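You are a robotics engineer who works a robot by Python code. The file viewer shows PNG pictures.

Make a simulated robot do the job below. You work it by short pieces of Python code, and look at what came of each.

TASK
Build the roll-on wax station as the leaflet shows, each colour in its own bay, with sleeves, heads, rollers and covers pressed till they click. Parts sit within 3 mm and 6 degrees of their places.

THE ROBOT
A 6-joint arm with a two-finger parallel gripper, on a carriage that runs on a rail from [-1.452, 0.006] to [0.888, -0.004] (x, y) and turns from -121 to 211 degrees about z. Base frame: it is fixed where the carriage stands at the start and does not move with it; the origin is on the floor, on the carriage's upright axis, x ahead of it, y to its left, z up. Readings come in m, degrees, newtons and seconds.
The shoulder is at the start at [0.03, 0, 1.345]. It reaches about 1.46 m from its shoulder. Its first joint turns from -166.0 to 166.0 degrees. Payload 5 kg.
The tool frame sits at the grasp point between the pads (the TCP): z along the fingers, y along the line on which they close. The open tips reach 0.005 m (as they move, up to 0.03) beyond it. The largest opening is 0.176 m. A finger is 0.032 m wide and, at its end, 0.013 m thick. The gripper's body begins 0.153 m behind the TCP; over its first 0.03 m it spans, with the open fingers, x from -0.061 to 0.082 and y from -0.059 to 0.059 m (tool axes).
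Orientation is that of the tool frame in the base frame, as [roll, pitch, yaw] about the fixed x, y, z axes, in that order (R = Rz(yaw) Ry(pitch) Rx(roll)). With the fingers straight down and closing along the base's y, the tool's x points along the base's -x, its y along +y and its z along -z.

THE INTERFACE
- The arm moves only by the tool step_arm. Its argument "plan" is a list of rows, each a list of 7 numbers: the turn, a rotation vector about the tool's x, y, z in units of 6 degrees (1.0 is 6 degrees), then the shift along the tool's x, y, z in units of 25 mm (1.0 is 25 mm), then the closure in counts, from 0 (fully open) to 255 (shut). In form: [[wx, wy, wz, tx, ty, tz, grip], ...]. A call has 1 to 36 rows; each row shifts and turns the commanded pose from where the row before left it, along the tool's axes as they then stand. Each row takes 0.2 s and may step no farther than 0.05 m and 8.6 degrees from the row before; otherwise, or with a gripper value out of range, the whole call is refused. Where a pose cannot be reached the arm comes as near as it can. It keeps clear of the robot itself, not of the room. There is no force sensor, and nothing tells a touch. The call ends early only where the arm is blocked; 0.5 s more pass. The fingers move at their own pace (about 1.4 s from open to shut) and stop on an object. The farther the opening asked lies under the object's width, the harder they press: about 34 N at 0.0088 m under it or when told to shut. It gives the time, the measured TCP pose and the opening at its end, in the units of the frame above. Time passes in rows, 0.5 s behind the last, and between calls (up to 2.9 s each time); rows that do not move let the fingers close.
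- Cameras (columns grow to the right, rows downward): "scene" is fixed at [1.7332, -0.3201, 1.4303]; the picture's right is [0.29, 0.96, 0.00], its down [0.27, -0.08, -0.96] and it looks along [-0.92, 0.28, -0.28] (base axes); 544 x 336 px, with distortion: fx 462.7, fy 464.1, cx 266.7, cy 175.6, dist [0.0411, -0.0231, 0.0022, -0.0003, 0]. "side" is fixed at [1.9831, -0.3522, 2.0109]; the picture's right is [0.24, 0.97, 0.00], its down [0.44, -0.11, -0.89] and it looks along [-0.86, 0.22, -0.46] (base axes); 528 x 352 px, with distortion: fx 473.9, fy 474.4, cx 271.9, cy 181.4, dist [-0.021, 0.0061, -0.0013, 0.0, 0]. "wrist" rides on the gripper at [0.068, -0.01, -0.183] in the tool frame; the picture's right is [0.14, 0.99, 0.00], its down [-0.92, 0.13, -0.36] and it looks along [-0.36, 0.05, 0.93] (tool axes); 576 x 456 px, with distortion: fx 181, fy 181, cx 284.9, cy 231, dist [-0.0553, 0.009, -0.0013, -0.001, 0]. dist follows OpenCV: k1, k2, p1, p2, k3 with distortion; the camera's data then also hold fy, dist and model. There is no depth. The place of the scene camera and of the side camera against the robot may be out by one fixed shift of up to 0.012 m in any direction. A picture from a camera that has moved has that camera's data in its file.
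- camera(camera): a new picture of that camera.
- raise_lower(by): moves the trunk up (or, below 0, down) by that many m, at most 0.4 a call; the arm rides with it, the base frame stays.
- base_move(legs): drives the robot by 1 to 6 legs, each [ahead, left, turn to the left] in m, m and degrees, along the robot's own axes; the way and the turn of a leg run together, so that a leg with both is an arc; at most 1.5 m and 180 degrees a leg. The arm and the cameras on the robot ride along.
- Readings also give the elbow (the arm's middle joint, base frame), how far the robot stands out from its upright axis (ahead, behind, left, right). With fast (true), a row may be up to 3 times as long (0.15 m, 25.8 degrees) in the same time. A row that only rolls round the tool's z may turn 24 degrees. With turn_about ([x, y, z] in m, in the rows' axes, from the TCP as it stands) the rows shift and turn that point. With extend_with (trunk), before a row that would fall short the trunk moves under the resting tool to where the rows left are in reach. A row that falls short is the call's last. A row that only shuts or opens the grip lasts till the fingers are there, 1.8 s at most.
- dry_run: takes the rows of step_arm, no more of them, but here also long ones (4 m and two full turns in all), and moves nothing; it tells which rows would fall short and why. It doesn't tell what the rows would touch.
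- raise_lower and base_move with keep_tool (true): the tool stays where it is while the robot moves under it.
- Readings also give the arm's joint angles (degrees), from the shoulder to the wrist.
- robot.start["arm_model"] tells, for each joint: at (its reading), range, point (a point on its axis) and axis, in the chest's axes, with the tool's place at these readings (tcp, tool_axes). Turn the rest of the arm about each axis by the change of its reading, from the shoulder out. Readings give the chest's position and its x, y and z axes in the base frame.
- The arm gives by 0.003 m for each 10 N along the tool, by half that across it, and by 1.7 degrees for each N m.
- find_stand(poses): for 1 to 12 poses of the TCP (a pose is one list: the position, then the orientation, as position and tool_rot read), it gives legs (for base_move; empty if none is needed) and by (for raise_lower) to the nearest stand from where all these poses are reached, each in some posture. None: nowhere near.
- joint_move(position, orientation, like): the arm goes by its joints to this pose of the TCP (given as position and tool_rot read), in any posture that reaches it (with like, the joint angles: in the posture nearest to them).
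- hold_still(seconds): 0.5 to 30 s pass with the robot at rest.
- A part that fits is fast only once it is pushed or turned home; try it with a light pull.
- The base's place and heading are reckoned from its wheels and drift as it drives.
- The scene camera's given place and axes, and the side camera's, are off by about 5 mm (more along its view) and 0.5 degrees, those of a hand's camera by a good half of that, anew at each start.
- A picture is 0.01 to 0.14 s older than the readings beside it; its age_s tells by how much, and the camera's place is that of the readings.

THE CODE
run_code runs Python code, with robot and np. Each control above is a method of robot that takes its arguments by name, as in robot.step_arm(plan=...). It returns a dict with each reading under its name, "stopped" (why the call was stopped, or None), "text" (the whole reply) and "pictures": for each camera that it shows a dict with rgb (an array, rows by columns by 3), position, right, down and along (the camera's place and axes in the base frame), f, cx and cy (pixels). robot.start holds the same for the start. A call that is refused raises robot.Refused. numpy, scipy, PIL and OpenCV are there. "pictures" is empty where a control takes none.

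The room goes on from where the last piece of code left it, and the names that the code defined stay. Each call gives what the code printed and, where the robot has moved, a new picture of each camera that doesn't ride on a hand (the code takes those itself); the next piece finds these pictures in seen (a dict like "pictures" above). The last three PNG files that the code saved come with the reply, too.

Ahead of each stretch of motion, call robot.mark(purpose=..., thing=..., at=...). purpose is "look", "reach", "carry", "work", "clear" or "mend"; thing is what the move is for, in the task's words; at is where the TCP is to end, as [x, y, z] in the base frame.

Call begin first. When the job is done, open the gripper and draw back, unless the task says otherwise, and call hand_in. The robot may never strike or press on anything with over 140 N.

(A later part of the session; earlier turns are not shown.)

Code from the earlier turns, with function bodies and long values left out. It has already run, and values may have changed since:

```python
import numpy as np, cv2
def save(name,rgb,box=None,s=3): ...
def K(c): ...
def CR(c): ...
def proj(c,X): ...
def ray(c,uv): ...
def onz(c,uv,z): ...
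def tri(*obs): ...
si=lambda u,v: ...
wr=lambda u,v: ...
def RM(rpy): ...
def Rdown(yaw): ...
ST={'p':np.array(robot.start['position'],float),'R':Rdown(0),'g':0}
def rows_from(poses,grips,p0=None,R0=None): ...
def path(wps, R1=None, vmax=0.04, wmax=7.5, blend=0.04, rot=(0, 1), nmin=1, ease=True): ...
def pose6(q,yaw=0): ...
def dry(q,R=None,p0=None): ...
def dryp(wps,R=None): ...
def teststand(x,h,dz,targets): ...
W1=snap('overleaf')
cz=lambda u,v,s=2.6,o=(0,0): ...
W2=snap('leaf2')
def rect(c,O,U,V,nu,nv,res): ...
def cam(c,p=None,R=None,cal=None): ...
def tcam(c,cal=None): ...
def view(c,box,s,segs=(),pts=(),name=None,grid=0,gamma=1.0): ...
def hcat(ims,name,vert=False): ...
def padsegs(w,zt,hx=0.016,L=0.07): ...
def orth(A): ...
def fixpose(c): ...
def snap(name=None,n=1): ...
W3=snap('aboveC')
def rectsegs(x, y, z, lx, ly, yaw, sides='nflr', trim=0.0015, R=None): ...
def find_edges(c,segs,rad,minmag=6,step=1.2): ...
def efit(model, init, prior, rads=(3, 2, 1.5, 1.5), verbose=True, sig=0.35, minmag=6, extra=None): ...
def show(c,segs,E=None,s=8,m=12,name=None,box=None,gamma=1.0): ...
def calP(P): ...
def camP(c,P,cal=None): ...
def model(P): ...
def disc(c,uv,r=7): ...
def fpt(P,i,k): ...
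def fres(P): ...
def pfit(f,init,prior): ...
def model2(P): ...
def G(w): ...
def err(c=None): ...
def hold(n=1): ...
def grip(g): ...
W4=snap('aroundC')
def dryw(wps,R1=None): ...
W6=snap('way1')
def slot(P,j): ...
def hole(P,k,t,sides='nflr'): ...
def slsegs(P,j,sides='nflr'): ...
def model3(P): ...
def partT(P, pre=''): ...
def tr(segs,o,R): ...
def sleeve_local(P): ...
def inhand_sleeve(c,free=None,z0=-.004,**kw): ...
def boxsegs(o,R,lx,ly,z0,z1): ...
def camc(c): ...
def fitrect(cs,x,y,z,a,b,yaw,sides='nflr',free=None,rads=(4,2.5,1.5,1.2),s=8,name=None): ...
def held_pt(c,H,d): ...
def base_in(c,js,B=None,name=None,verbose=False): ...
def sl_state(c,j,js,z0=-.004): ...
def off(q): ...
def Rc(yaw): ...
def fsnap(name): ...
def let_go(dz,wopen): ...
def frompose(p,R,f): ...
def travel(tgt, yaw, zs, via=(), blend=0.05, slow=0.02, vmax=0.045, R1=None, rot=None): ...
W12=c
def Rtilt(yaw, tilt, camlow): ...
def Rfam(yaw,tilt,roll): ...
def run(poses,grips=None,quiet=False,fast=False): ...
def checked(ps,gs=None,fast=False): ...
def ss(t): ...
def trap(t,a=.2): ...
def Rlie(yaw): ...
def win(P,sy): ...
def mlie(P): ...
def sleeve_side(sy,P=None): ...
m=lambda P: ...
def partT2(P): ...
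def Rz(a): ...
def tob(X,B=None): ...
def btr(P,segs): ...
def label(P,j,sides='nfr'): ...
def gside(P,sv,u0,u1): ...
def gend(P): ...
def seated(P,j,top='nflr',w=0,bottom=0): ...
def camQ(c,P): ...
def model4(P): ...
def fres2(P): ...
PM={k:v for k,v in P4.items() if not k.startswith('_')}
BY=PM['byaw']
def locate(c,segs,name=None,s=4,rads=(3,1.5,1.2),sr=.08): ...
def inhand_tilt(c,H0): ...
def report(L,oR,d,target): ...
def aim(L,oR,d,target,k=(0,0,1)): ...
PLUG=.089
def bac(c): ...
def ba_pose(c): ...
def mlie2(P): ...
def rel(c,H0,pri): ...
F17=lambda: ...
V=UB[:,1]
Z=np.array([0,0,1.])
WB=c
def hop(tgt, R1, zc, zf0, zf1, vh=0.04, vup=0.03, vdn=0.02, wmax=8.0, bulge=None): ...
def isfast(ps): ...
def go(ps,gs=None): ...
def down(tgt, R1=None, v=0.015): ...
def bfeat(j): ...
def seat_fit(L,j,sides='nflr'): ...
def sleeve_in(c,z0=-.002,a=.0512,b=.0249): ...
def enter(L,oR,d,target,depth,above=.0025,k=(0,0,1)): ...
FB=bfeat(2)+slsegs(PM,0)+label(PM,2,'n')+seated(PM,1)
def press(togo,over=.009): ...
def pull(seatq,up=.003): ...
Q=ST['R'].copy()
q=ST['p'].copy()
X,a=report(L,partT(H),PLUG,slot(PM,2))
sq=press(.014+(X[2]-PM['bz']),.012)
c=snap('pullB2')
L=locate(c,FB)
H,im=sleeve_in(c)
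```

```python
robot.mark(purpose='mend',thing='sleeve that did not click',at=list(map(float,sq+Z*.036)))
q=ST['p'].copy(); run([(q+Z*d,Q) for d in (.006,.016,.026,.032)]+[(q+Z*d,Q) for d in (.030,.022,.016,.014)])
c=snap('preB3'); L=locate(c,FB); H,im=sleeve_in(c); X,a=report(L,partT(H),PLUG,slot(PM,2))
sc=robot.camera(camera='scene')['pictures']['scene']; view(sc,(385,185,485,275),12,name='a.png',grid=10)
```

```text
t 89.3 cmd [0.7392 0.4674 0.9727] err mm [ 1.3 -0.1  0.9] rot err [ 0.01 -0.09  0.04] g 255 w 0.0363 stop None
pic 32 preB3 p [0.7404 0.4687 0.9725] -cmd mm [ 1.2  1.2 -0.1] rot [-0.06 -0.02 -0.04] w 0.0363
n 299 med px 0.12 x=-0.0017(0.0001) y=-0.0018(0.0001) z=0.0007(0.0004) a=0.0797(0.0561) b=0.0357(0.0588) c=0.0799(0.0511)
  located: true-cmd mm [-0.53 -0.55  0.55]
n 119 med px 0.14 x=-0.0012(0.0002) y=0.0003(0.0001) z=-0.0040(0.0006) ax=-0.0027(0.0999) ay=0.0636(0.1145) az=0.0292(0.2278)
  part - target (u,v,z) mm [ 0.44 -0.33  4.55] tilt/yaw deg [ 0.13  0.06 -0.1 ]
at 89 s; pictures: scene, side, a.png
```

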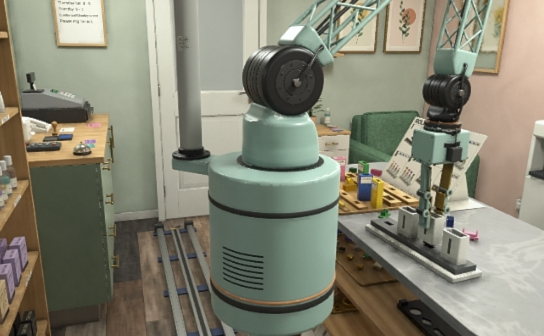

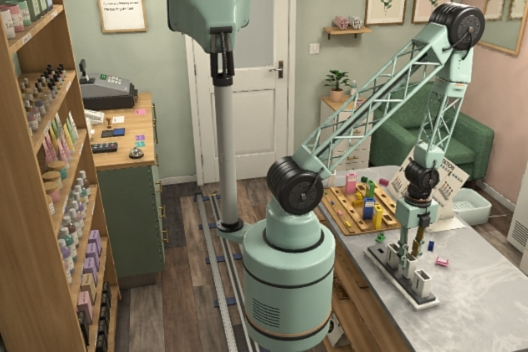

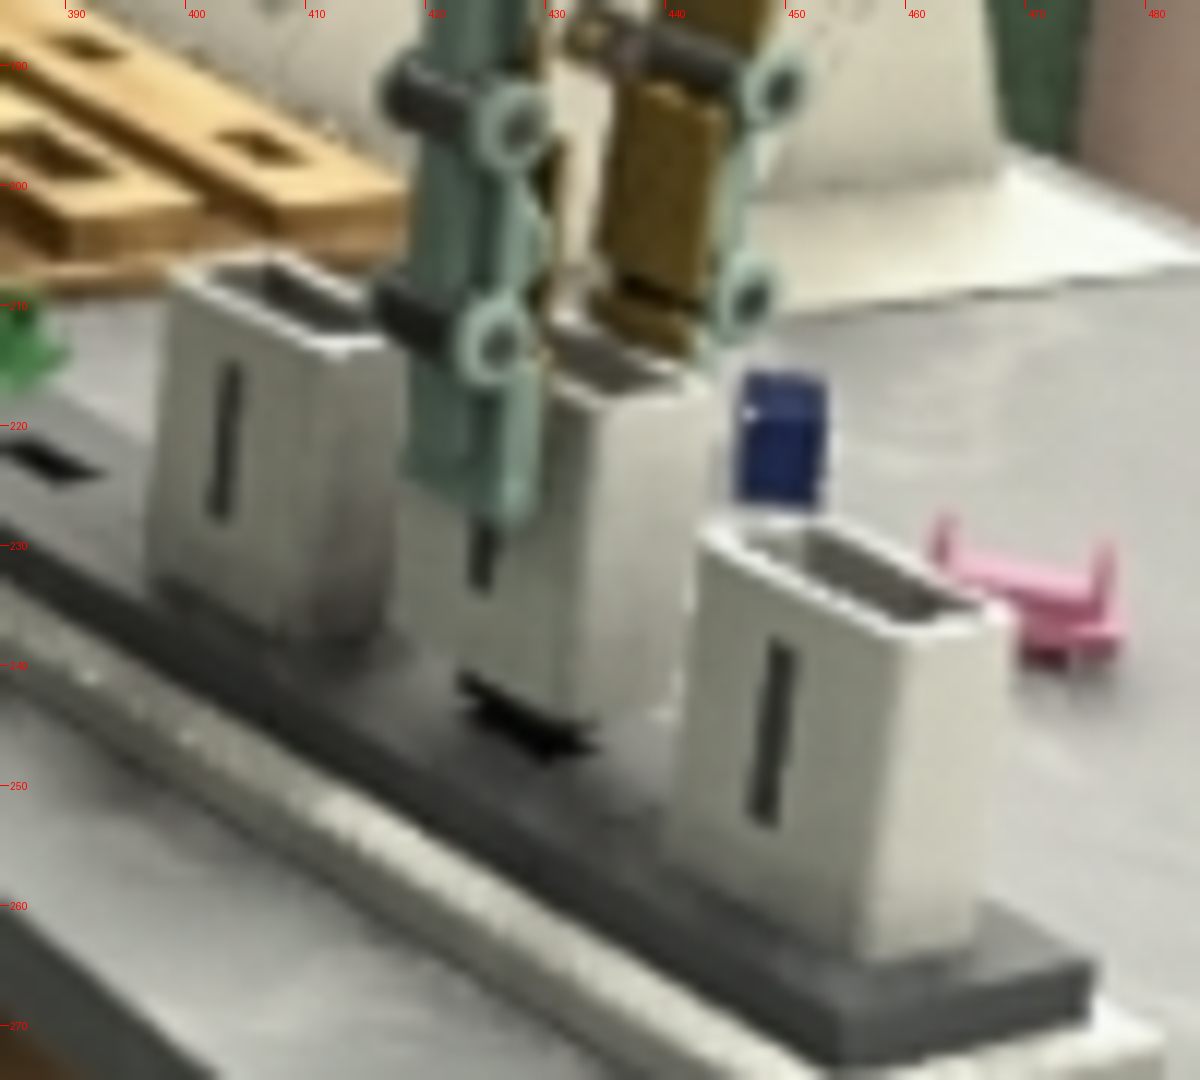

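```python
robot.mark(purpose='work',thing='sleeve',at=list(map(float,sq)))
enter(L,partT(H),PLUG,slot(PM,2)+V*.0002,.006)
c=snap('inB3'); L=locate(c,FB); H,im=sleeve_in(c); X,a=report(L,partT(H),PLUG,slot(PM,2))
assert X[2]-PM['bz']<-.004
def press(togo,over=.009,dwell=1):
    q=ST['p'].copy(); Q=ST['R'].copy(); T=togo+over; n=int(np.ceil(T/.005))
    run([(q-Z*T*min(i/n,1),Q) for i in range(1,n+1+dwell)]); return q-Z*togo
def pull(seatq,up=.0022):
    q=ST['p'].copy(); Q=ST['R'].copy(); e=seatq+Z*up
    run([(q+(e-q)*f,Q) for f in (.35,.65,.87,1)])
sq=press(.014+(X[2]-PM['bz']),.0145)
c1=snap('pressB3'); L=locate(c1,FB); H,im=sleeve_in(c1); report(L,partT(H),PLUG,slot(PM,2))
pull(L['pc']+Z*(L['p'][2]-L['pc'][2]),.0025)
c=snap('pullB3'); L=locate(c,FB); H,im=sleeve_in(c); report(L,partT(H),PLUG,slot(PM,2))
```

```text
part - target (u,v,z) mm [ 0.44 -0.53  2.05] tilt/yaw deg [ 0.13  0.06 -0.1 ]
t 90.7 cmd [0.7387 0.4679 0.9621] err mm [-0.4  1.6  0.8] rot err [ 0.02 -0.19 -0.05] g 255 w 0.0363 stop None
pic 33 inB3 p [0.7375 0.4687 0.9623] -cmd mm [-1.3  0.8  0.1] rot [-0.01 -0.04 -0.1 ] w 0.0363
n 304 med px 0.1 x=0.0004(0.0001) y=-0.0012(0.0001) z=-0.0001(0.0004) a=0.0904(0.0542) b=-0.0422(0.0565) c=0.0239(0.0488)
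  located: true-cmd mm [-0.91 -0.45  0.07]
n 119 med px 0.13 x=-0.0011(0.0002) y=0.0003(0.0001) z=-0.0041(0.0006) ax=-0.0024(0.0999) ay=0.0392(0.1145) az=0.0284(0.2260)
  part - target (u,v,z) mm [-0.2   0.4  -6.42] tilt/yaw deg [ 0.18 -0.06 -0.12]
t 92.0 cmd [0.7387 0.4679 0.9401] err mm [-0.2  0.2 11.5] rot err [ 0.02 -0.19 -0.05] g 255 w 0.0363 stop None
pic 34 pressB3 p [0.7384 0.4694 0.9518] -cmd mm [-0.4  1.5 11.7] rot [-0.03 -0.07 -0.14] w 0.0363
n 315 med px 0.14 x=-0.0006(0.0001) y=-0.0021(0.0001) z=-0.0005(0.0003) a=0.2035(0.0550) b=-0.0138(0.0550) c=0.0541(0.0493)
  located: true-cmd mm [-0.92 -0.67 11.23]
n 119 med px 0.13 x=-0.0017(0.0002) y=0.0004(0.0001) z=-0.0068(0.0006) ax=-0.0023(0.0999) ay=0.0553(0.1140) az=0.0419(0.2268)
  part - target (u,v,z) mm [  0.35   0.44 -14.61] tilt/yaw deg [ 0.27 -0.06 -0.14]
t 93.0 cmd [0.7387 0.4679 0.9538] err mm [-0.4  0.3 -2.3] rot err [ 0.02 -0.19 -0.05] g 255 w 0.0363 stop None
pic 35 pullB3 p [0.7382 0.4695 0.9518] -cmd mm [-0.6  1.6 -2. ] rot [-0.05 -0.03 -0.12] w 0.0363
n 313 med px 0.13 x=-0.0003(0.0001) y=-0.0022(0.0001) z=-0.0006(0.0003) a=0.1246(0.0535) b=-0.0071(0.0549) c=0.0763(0.0487)
  located: true-cmd mm [-0.9  -0.6  -2.59]
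n 119 med px 0.13 x=-0.0018(0.0002) y=0.0003(0.0001) z=-0.0069(0.0006) ax=-0.0018(0.0999) ay=0.0422(0.1144) az=-0.0004(0.2274)
  part - target (u,v,z) mm [  0.36   0.28 -14.57] tilt/yaw deg [ 0.17 -0.02 -0.06]
at 93 s; pictures: scene, side
```

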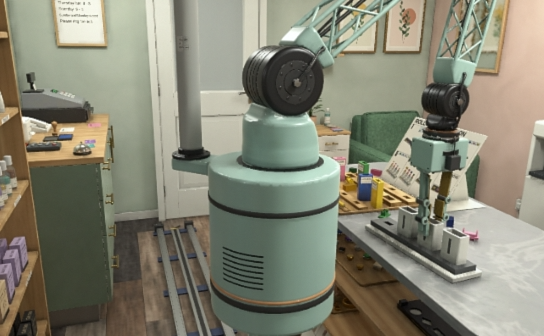

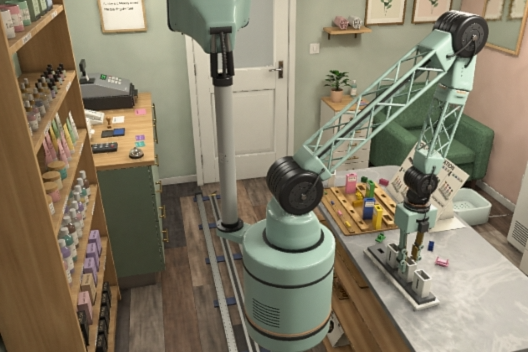

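```python
LB=locate(WB,hole(PM,'sh1','sh')+hole(PM,'ch1','ch')+hole(PM,'hh2','hh')+hole(PM,'sh3','sh'))
def lc(c):
    d=dict(c); d['p'],d['R']=ba_pose(c); d.setdefault('_f',np.asarray(c['rgb']).astype(np.float32)); return d
PA=fitrect([lc(W1),LB],-.060,.472,.9387,.0508,.0246,-28,sides=['flr','flr'],free=dict(z=.001,yaw=5),rads=(5,3,1.5,1.2),name='b.png',s=6)
def release(q,w,thing,zup):
    robot.mark(purpose='clear',thing=thing,at=[float(q[0]),float(q[1]),zup])
    run([(q,ST['R'].copy()),(q,ST['R'].copy())],[ST['g'],G(w)])
release(ST['p']-Z*.0026,.058,'sleeve',1.03)
tA=np.array([PA['x'],PA['y'],PA['z']-.004]); hov=tA+Z*.055; hov=hov-off(hov)
ps=hop(hov,Rc(PA['yaw']+180),1.03,1.005,1.015,bulge=(0,.0),wmax=9); print(len(ps),isfast(ps))
robot.mark(purpose='reach',thing='sleeve',at=list(map(float,tA)))
r=go(ps); print(r['joint angles'])
WA=fsnap('hoverA'); save('a.png',WA['rgb'],(0,0,576,370),2.6)
```

```text
n 204 med px 0.09 x=0.0006(0.0002) y=0.0002(0.0002) z=0.0006(0.0003) a=-0.0001(0.0710) b=-0.0163(0.0759) c=-0.0026(0.0483)
  located: true-cmd mm [-1.48  0.81 -0.12]
n 122 med px 0.22 x=-0.0620(0.0004) y=0.4725(0.0007) z=0.9379(0.0009) yaw=-22.3738(0.4247)
t 93.9 cmd [0.7387 0.4679 0.9512] err mm [-0.3  0.1  0.1] rot err [ 0.01 -0.09 -0.05] g 171.0 w 0.0582 stop None
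33 False
t 101.0 cmd [-0.0606  0.4723  0.9891] err mm [-0.2 -3.2 -0.9] rot err [ 0.27 -0.15  0.17] g 171.0 w 0.0582 stop None
[-16.8, 60.5, 0.0, 75.2, -0.4, 44.4, -5.7]
pic 36 hoverA p [-0.0609  0.47    0.9867] -cmd mm [-0.2 -2.3 -2.4] rot [ 0.25 -0.28  0.1 ] w 0.0582
at 101 s; pictures: scene, side, b.png, a.png
```

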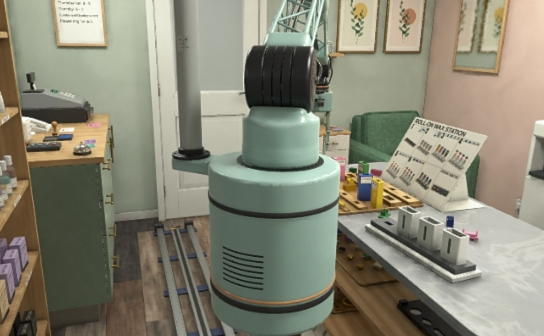

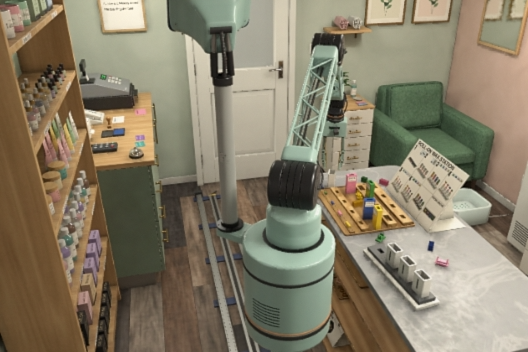

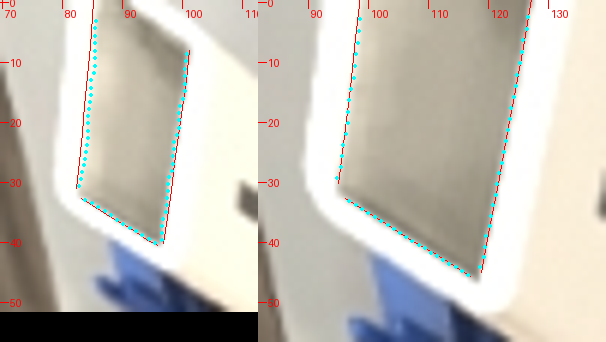

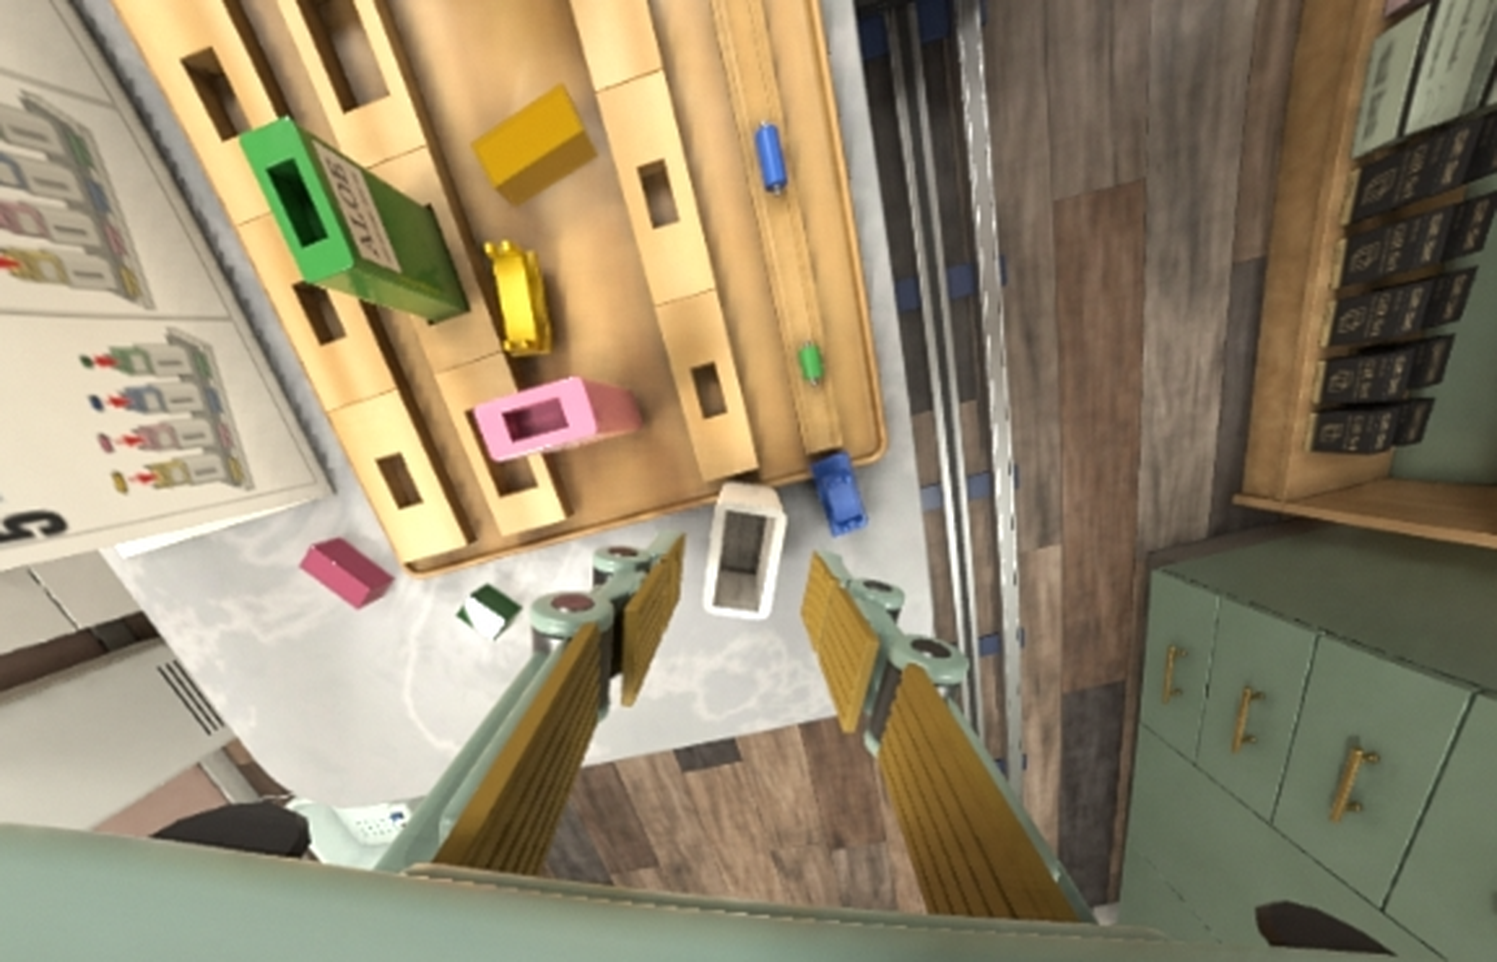

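```python
LA=locate(WA,hole(PM,'sh1','sh')+hole(PM,'hh1','hh')+hole(PM,'hh2','hh')+hole(PM,'sh3','sh')+hole(PM,'G','gi'),'b.png',rads=(4,2,1.2))
PA=fitrect([LA],PA['x'],PA['y'],.9385,.0510,.0248,PA['yaw'],free=dict(z=.001,yaw=3),name='c.png')
tA=np.array([PA['x'],PA['y'],PA['z']-.002]); print(tA,PA['yaw'],LA['p'])
assert np.linalg.norm((tA-LA['p'])[:2])<.006
go(down(tA-err(LA),Rc(PA['yaw']+180),v=.012))
c=snap('aroundA'); H,im=sleeve_in(c); im.save('a.png')
```

```text
n 270 med px 0.09 x=-0.0010(0.0002) y=-0.0001(0.0002) z=0.0007(0.0003) a=-0.0995(0.0467) b=0.0858(0.0486) c=0.0156(0.0353)
  located: true-cmd mm [-1.23 -2.41 -1.77]
n 85 med px 0.09 x=-0.0626(0.0003) y=0.4712(0.0001) z=0.9379(0.0008) yaw=-23.1622(0.4519)
[-0.0626  0.4712  0.9359] -23.162194956136958 [-0.0619  0.4699  0.9874]
t 102.4 cmd [-0.0614  0.4736  0.9377] err mm [ 1.1 -1.7 -1. ] rot err [ 0.19 -0.34  0.06] g 171.0 w 0.0582 stop None
pic 37 aroundA p [-0.0603  0.4727  0.9359] -cmd mm [ 1.1 -0.9 -1.8] rot [ 0.24 -0.35  0.08] w 0.0582
n 117 med px 0.12 x=-0.0008(0.0002) y=0.0014(0.0001) z=-0.0003(0.0006) ax=0.0017(0.0999) ay=-0.0380(0.1188) az=0.1158(0.2244)
at 102 s; pictures: scene, side, b.png, c.png, a.png
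```

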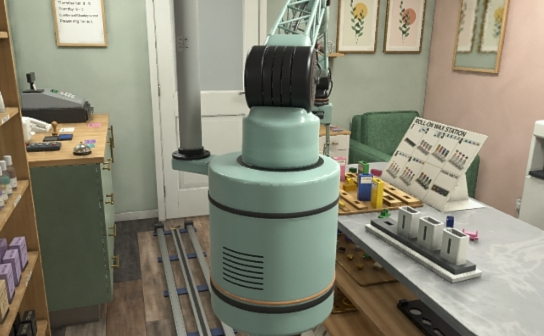

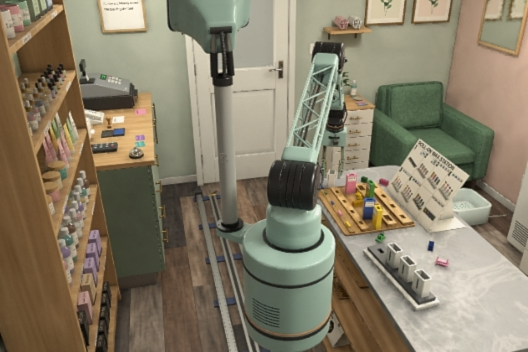

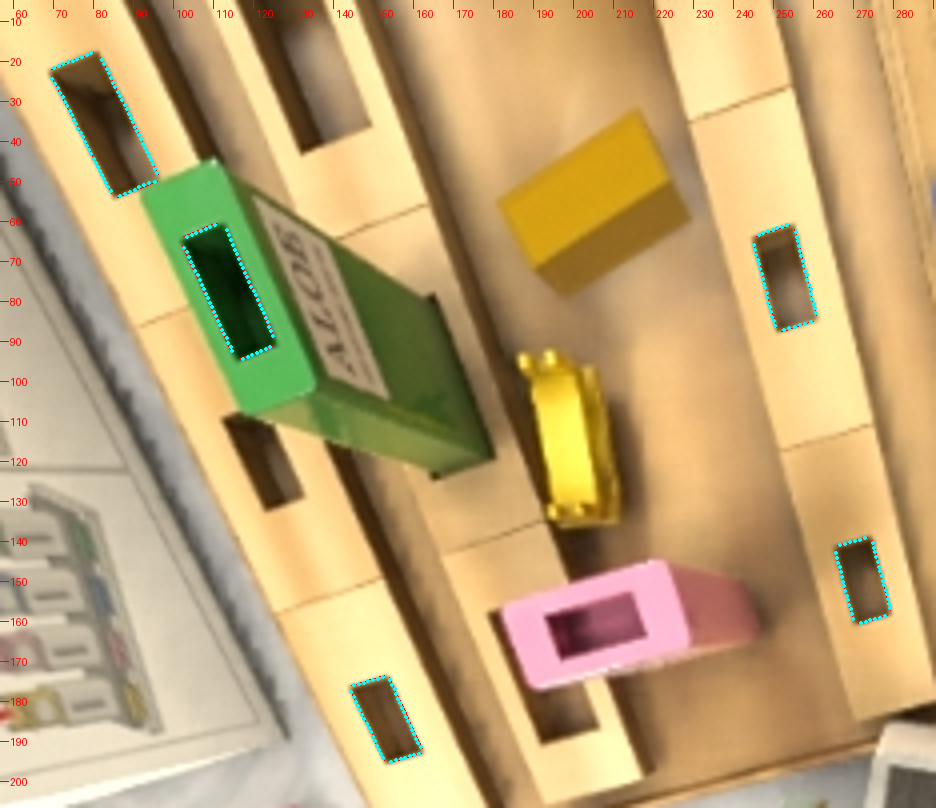

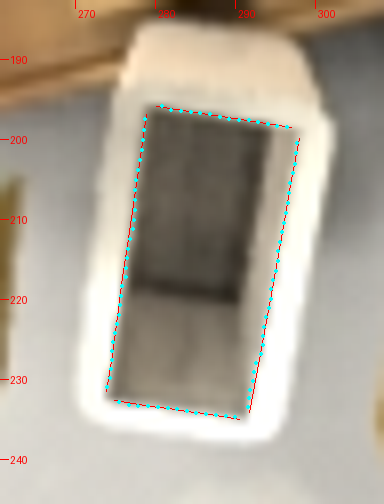

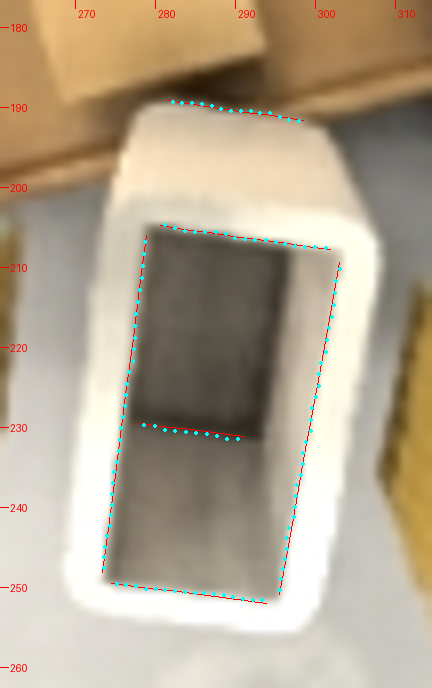

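```python
grip(255); c=snap('heldA'); HA,im=sleeve_in(c); im.save('b.png')
assert abs(c['w']-.036)<.002
oh,Rh=partT(HA); pre=slot(PM,0)+Z*.007-Rdown(BY+180)@(oh+Rh@[0,0,-PLUG]); pre=pre-off(pre)
ps=hop(pre,Rc(BY+180),1.075,1.04,1.055); print(len(ps),isfast(ps))
robot.mark(purpose='carry',thing='sleeve',at=list(map(float,pre-Z*.02)))
r=go(ps); print(r['joint angles'])
WP=fsnap('preA'); save('a.png',WP['rgb'],(0,0,576,370),2.6)
```

```text
t 103.6 cmd [-0.0614  0.4736  0.9377] err mm [ 1.1 -1.7 -0.9] rot err [ 0.23 -0.25  0.06] g 255 w 0.0359 stop None
pic 38 heldA p [-0.0603  0.4727  0.9361] -cmd mm [ 1.1 -0.8 -1.6] rot [ 0.31 -0.3   0.07] w 0.0359
n 117 med px 0.17 x=-0.0011(0.0003) y=-0.0002(0.0001) z=-0.0007(0.0007) ax=0.0023(0.0999) ay=0.0880(0.1199) az=0.1271(0.2415)
32 False
t 110.4 cmd [0.5657 0.4479 0.98  ] err mm [-0.1  1.8  0.8] rot err [ 0.13 -0.28  0.04] g 255 w 0.0359 stop None
[18.9, 43.4, 0.0, 142.3, 3.6, -5.8, -73.7]
pic 39 preA p [0.5666 0.4487 0.9804] -cmd mm [0.9 0.8 0.4] rot [ 0.17 -0.32 -0.03] w 0.0359
at 110 s; pictures: scene, side, b.png, a.png
```

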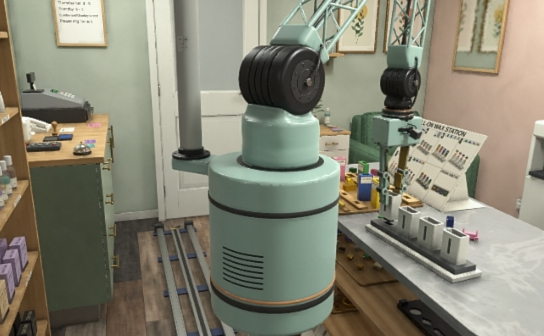

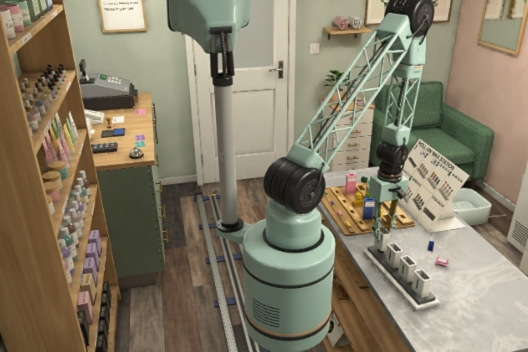

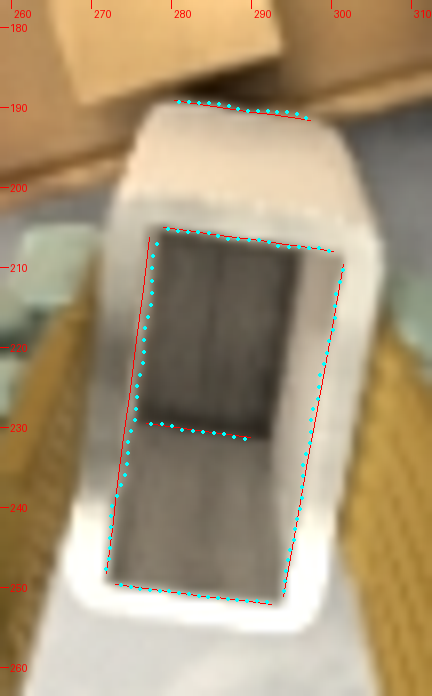

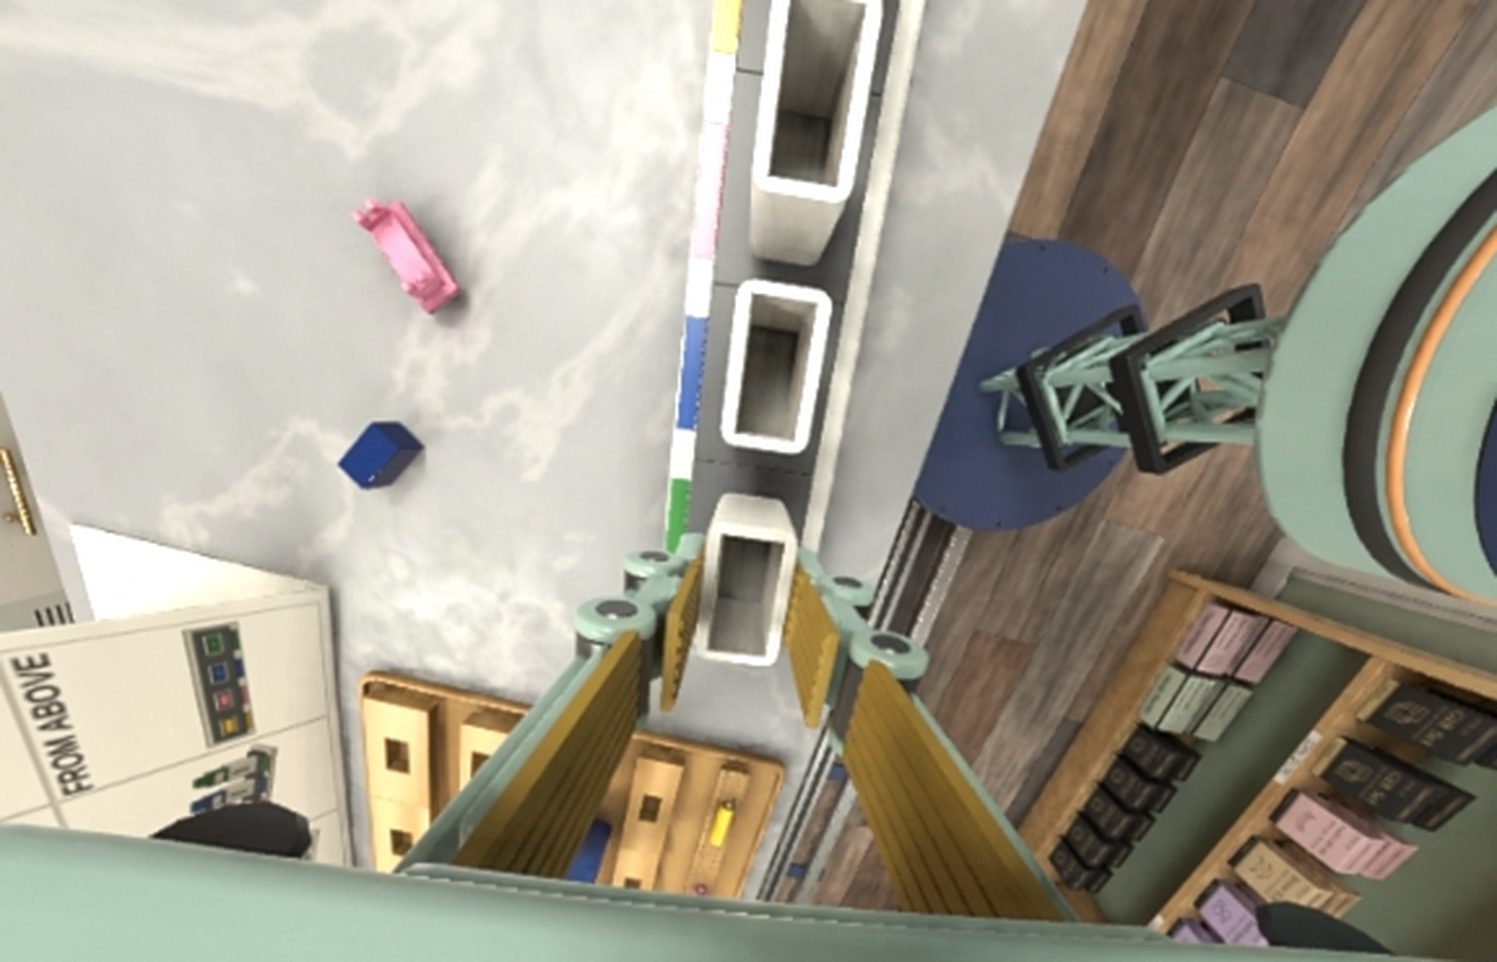

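```python
FA=gside(PM,-1,0,.13)+label(PM,1)+label(PM,0,'f')+seated(PM,1)+seated(PM,2,'nlr')+gside(PM,1,.035,.055)+gside(PM,1,.122,.14)+hole(PM,'sh4','sh')
L=locate(WP,FA,'a.png'); HA,im=sleeve_in(WP); im.save('b.png'); report(L,partT(HA),PLUG,slot(PM,0))
```

```text
n 296 med px 0.21 x=-0.0016(0.0001) y=-0.0002(0.0001) z=0.0008(0.0003) a=-0.0539(0.0592) b=0.0113(0.0579) c=0.0091(0.0397)
  located: true-cmd mm [-0.66  0.58  1.18]
n 115 med px 0.16 x=-0.0012(0.0002) y=-0.0003(0.0001) z=-0.0008(0.0006) ax=0.0015(0.0999) ay=0.1057(0.1204) az=-0.0164(0.2297)
  part - target (u,v,z) mm [0.4  0.11 9.26] tilt/yaw deg [ 0.18 -0.44 -0.1 ]
at 110 s; pictures: a.png, b.png
```

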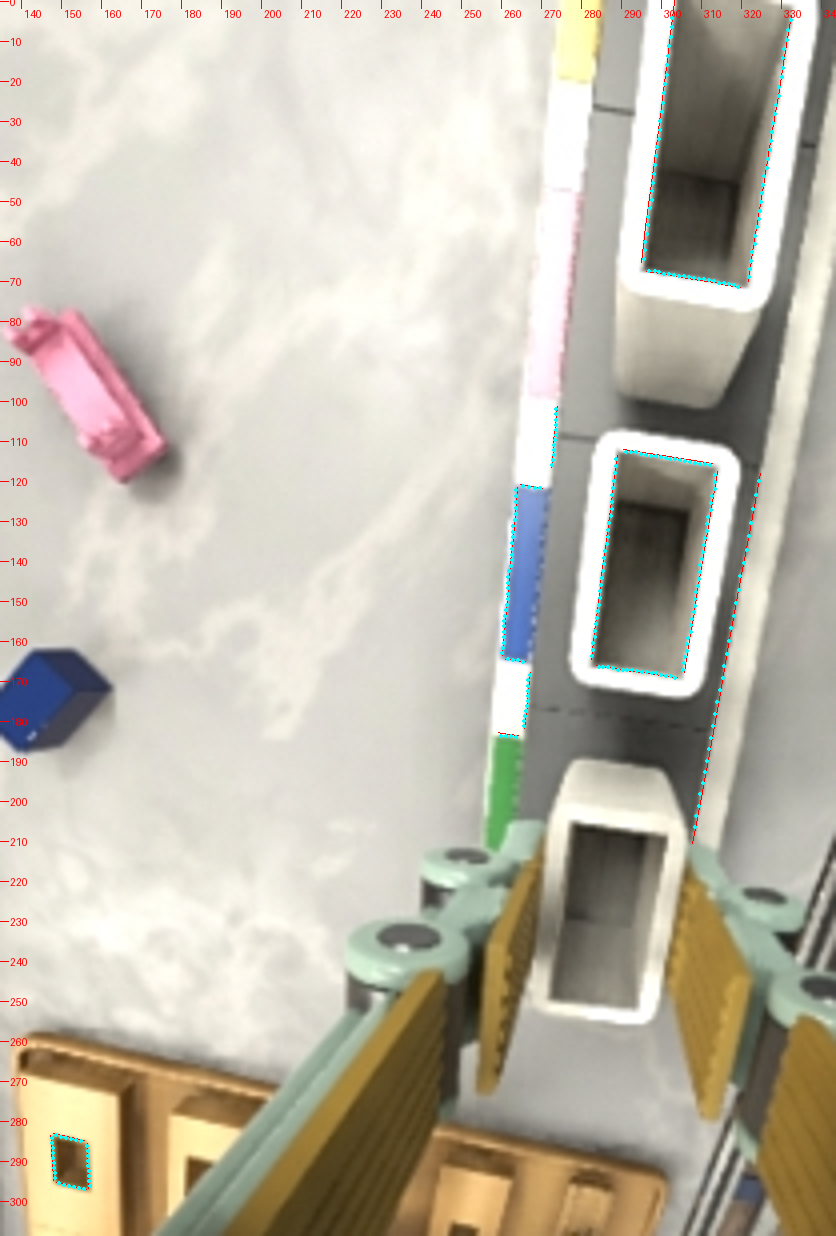

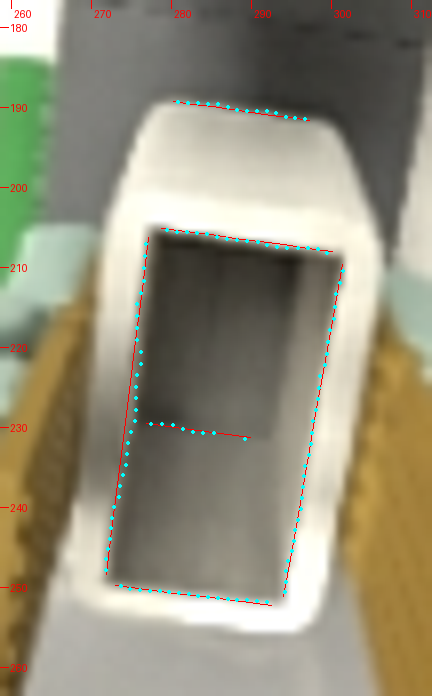

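```python
enter(L,partT(HA),PLUG,slot(PM,0),.006,above=.004)
c=snap('inA'); L=locate(c,FA); H,im=sleeve_in(c); X,a=report(L,partT(H),PLUG,slot(PM,0))
assert X[2]-PM['bz']<-.004 and err(L)[2]<.003
robot.mark(purpose='work',thing='sleeve',at=list(map(float,ST['p']-Z*.008)))
e0=err(L)[2]
sq=press(.014+(X[2]-PM['bz']),.0115)
c=snap('pressA'); L=locate(c,FA); H,im=sleeve_in(c); report(L,partT(H),PLUG,slot(PM,0)); zp=L['p'][2]
pull(L['pc']+Z*(err(L)[2]-e0),.0027)
c=snap('pullA'); L=locate(c,FA); H,im=sleeve_in(c); report(L,partT(H),PLUG,slot(PM,0)); print('rose mm',(L['p'][2]-zp)*1e3)
```

```text
part - target (u,v,z) mm [0.4  0.11 5.26] tilt/yaw deg [ 0.18 -0.44 -0.1 ]
t 111.8 cmd [0.5653 0.4478 0.9647] err mm [0.1 2.3 1.4] rot err [ 0.59  0.17 -0.07] g 255 w 0.0359 stop None
pic 40 inA p [0.5653 0.4507 0.9654] -cmd mm [-0.   2.9  0.6] rot [ 0.82 -0.07 -0.15] w 0.0359
n 292 med px 0.18 x=-0.0003(0.0001) y=-0.0020(0.0001) z=0.0001(0.0003) a=-0.2071(0.0598) b=-0.0250(0.0548) c=0.0314(0.0396)
  located: true-cmd mm [-0.34  0.92  0.76]
n 113 med px 0.13 x=-0.0011(0.0002) y=-0.0003(0.0001) z=-0.0011(0.0006) ax=0.0009(0.0999) ay=0.0891(0.1198) az=-0.0458(0.2279)
  part - target (u,v,z) mm [ 0.15  1.14 -6.11] tilt/yaw deg [ 0.7  -0.26 -0.07]
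t 112.8 cmd [0.5653 0.4478 0.9453] err mm [-0.3  1.5 12.2] rot err [ 0.63 -0.22 -0.07] g 255 w 0.0359 stop None
pic 41 pressA p [0.5651 0.4501 0.9584] -cmd mm [-0.2  2.4 13.1] rot [ 0.63 -0.26 -0.19] w 0.0359
n 290 med px 0.17 x=-0.0004(0.0001) y=-0.0013(0.0001) z=-0.0011(0.0002) a=-0.1608(0.0568) b=-0.0008(0.0517) c=0.0861(0.0372)
  located: true-cmd mm [-0.66  1.07 11.91]
n 112 med px 0.11 x=-0.0011(0.0002) y=-0.0001(0.0001) z=-0.0011(0.0006) ax=0.0028(0.0999) ay=-0.0672(0.1205) az=0.0274(0.2255)
  part - target (u,v,z) mm [ -0.17   0.92 -14.36] tilt/yaw deg [ 0.55 -0.25 -0.12]
t 114.0 cmd [0.5653 0.4478 0.9592] err mm [ 0.7  0.6 -2. ] rot err [ 0.22 -0.17  0.03] g 255 w 0.0359 stop None
pic 42 pullA p [0.5656 0.4494 0.9558] -cmd mm [ 0.3  1.6 -3.4] rot [ 0.36 -0.31  0.06] w 0.0359
n 288 med px 0.16 x=-0.0010(0.0001) y=-0.0008(0.0001) z=0.0007(0.0002) a=-0.0634(0.0563) b=0.0223(0.0519) c=-0.0212(0.0382)
  located: true-cmd mm [-0.7   0.83 -2.65]
n 111 med px 0.1 x=-0.0011(0.0002) y=-0.0000(0.0001) z=-0.0015(0.0006) ax=0.0021(0.0999) ay=-0.0446(0.1209) az=0.0363(0.2255)
  part - target (u,v,z) mm [ -0.19   0.31 -14.61] tilt/yaw deg [ 0.37 -0.28  0.01]
rose mm -0.7084665511407628
at 114 s; pictures: scene, side
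```

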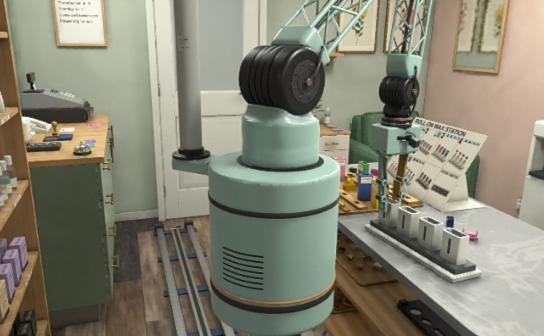

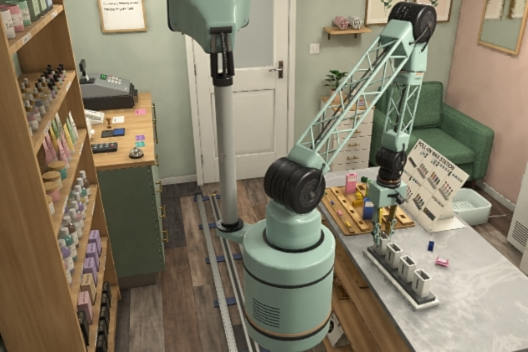

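```python
l2,l3,l4,l6,l12=[lc(c) for c in (W2,W3,W4,W6,W12)]
def guess(c,cs,z):
    X=onz(cam(c),[cz(*a) for a in cs],z); d=X[1]-X[0]+X[2]-X[3]; print(X.mean(0),np.degrees(np.arctan2(d[1],d[0])),np.linalg.norm(d)/2); return (*X.mean(0),np.degrees(np.arctan2(d[1],d[0])))
gy=guess(l12,[(352,294),(357,387),(399,389),(392,296)],.956)
gb=guess(l4,[(352,667),(411,680),(409,706),(349,692)],.956)
gp=guess(LB,[(421,279),(484,287),(484,318),(421,310)],.956)
CP={}
CP['yellow']=fitrect([l12],*gy[:3],.0265,.0126,gy[3],free=dict(z=.0003),name='a.png')
CP['blue']=fitrect([l3,l4],*gb[:3],.0265,.0126,gb[3],free=dict(z=.002),name='b.png')
CP['pink']=fitrect([l2,LB,LA],*gp[:3],.0265,.0126,gp[3],free=dict(z=.002),name='c.png')
CP['green']=fitrect([l3,l4,LA],PM['Gx'],PM['Gy'],.956,.0265,.0126,0,free=dict(z=.002))
```

```text
[0.358  0.5289 0.956 ] -8.079968071485562 0.026040468365724045
[0.2817 0.5247 0.956 ] 84.13796830488047 0.02614655447767104
[0.0271 0.5407 0.956 ] 89.68554163788195 0.026458756017274827
n 73 med px 0.15 x=0.3580(0.0001) y=0.5288(0.0002) z=0.9559(0.0003) yaw=-6.3654(0.6173)
n 80 med px 0.19 x=0.2800(0.0005) y=0.5232(0.0006) z=0.9560(0.0008) yaw=79.2370(1.0403)
n 136 med px 0.14 x=0.0267(0.0001) y=0.5403(0.0001) z=0.9557(0.0002) yaw=88.7394(0.6354)
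n 182 med px 0.08 x=0.1251(0.0001) y=0.5999(0.0001) z=0.9559(0.0001) yaw=-0.5886(0.4121)
at 114 s; pictures: a.png, b.png, c.png
```

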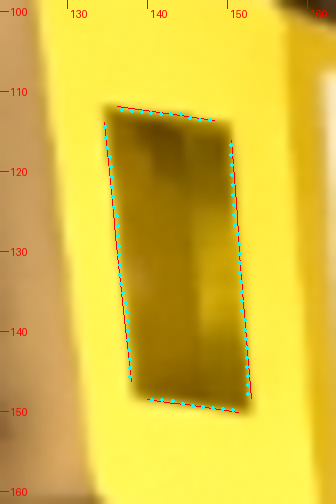

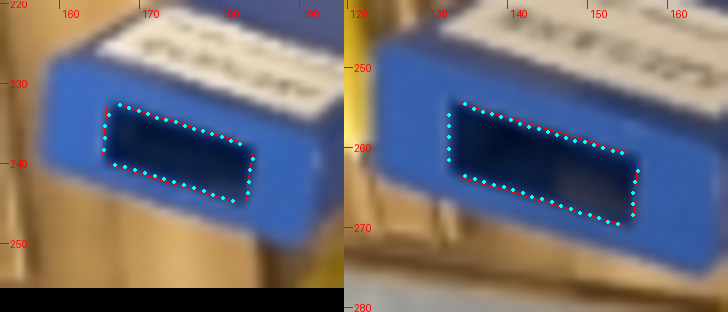

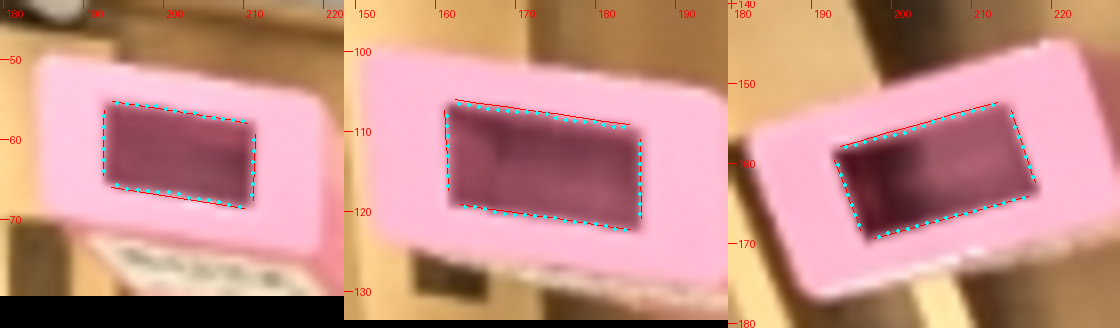

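```python
release(ST['p']-Z*.003,.056,'sleeve',1.03)
def hover(x,y,z,yaw,w,zc,zf0,zf1,thing,at,bulge=None,nkeep=4):
    hov=np.array([x,y,z]); hov=hov-off(hov); ps=hop(hov,Rc(yaw),zc,zf0,zf1,bulge=bulge,wmax=10)
    robot.mark(purpose='reach',thing=thing,at=list(map(float,at)))
    r=go(ps,[ST['g']]*nkeep+[G(w)]*(len(ps)-nkeep)); print(len(ps),r['joint angles']); return fsnap('hover '+thing)
k=CP['yellow']; WH=hover(k['x'],k['y'],1.006,k['yaw']+180,.046,1.025,1.005,1.01,'yellow cartridge',(k['x'],k['y'],.958))
save('a.png',WH['rgb'],(0,0,576,370),2.6)
```

```text
t 114.9 cmd [0.5653 0.4478 0.9562] err mm [1.1 1.1 1.3] rot err [ 0.21 -0.07  0.13] g 174.0 w 0.0559 stop None
t 117.8 cmd [0.3584 0.529  1.007 ] err mm [-0.1  0.5  0.6] rot err [-0.1   0.    0.07] g 188.0 w 0.0461 stop None
12 [5.7, 44.1, 0.0, 119.9, -0.4, 15.9, -44.2]
pic 43 hover yellow cartridge p [0.3581 0.5292 1.0054] -cmd mm [-0.3  0.2 -1.6] rot [ 0.1  -0.04 -0.02] w 0.0461
at 118 s; pictures: scene, side, a.png
```

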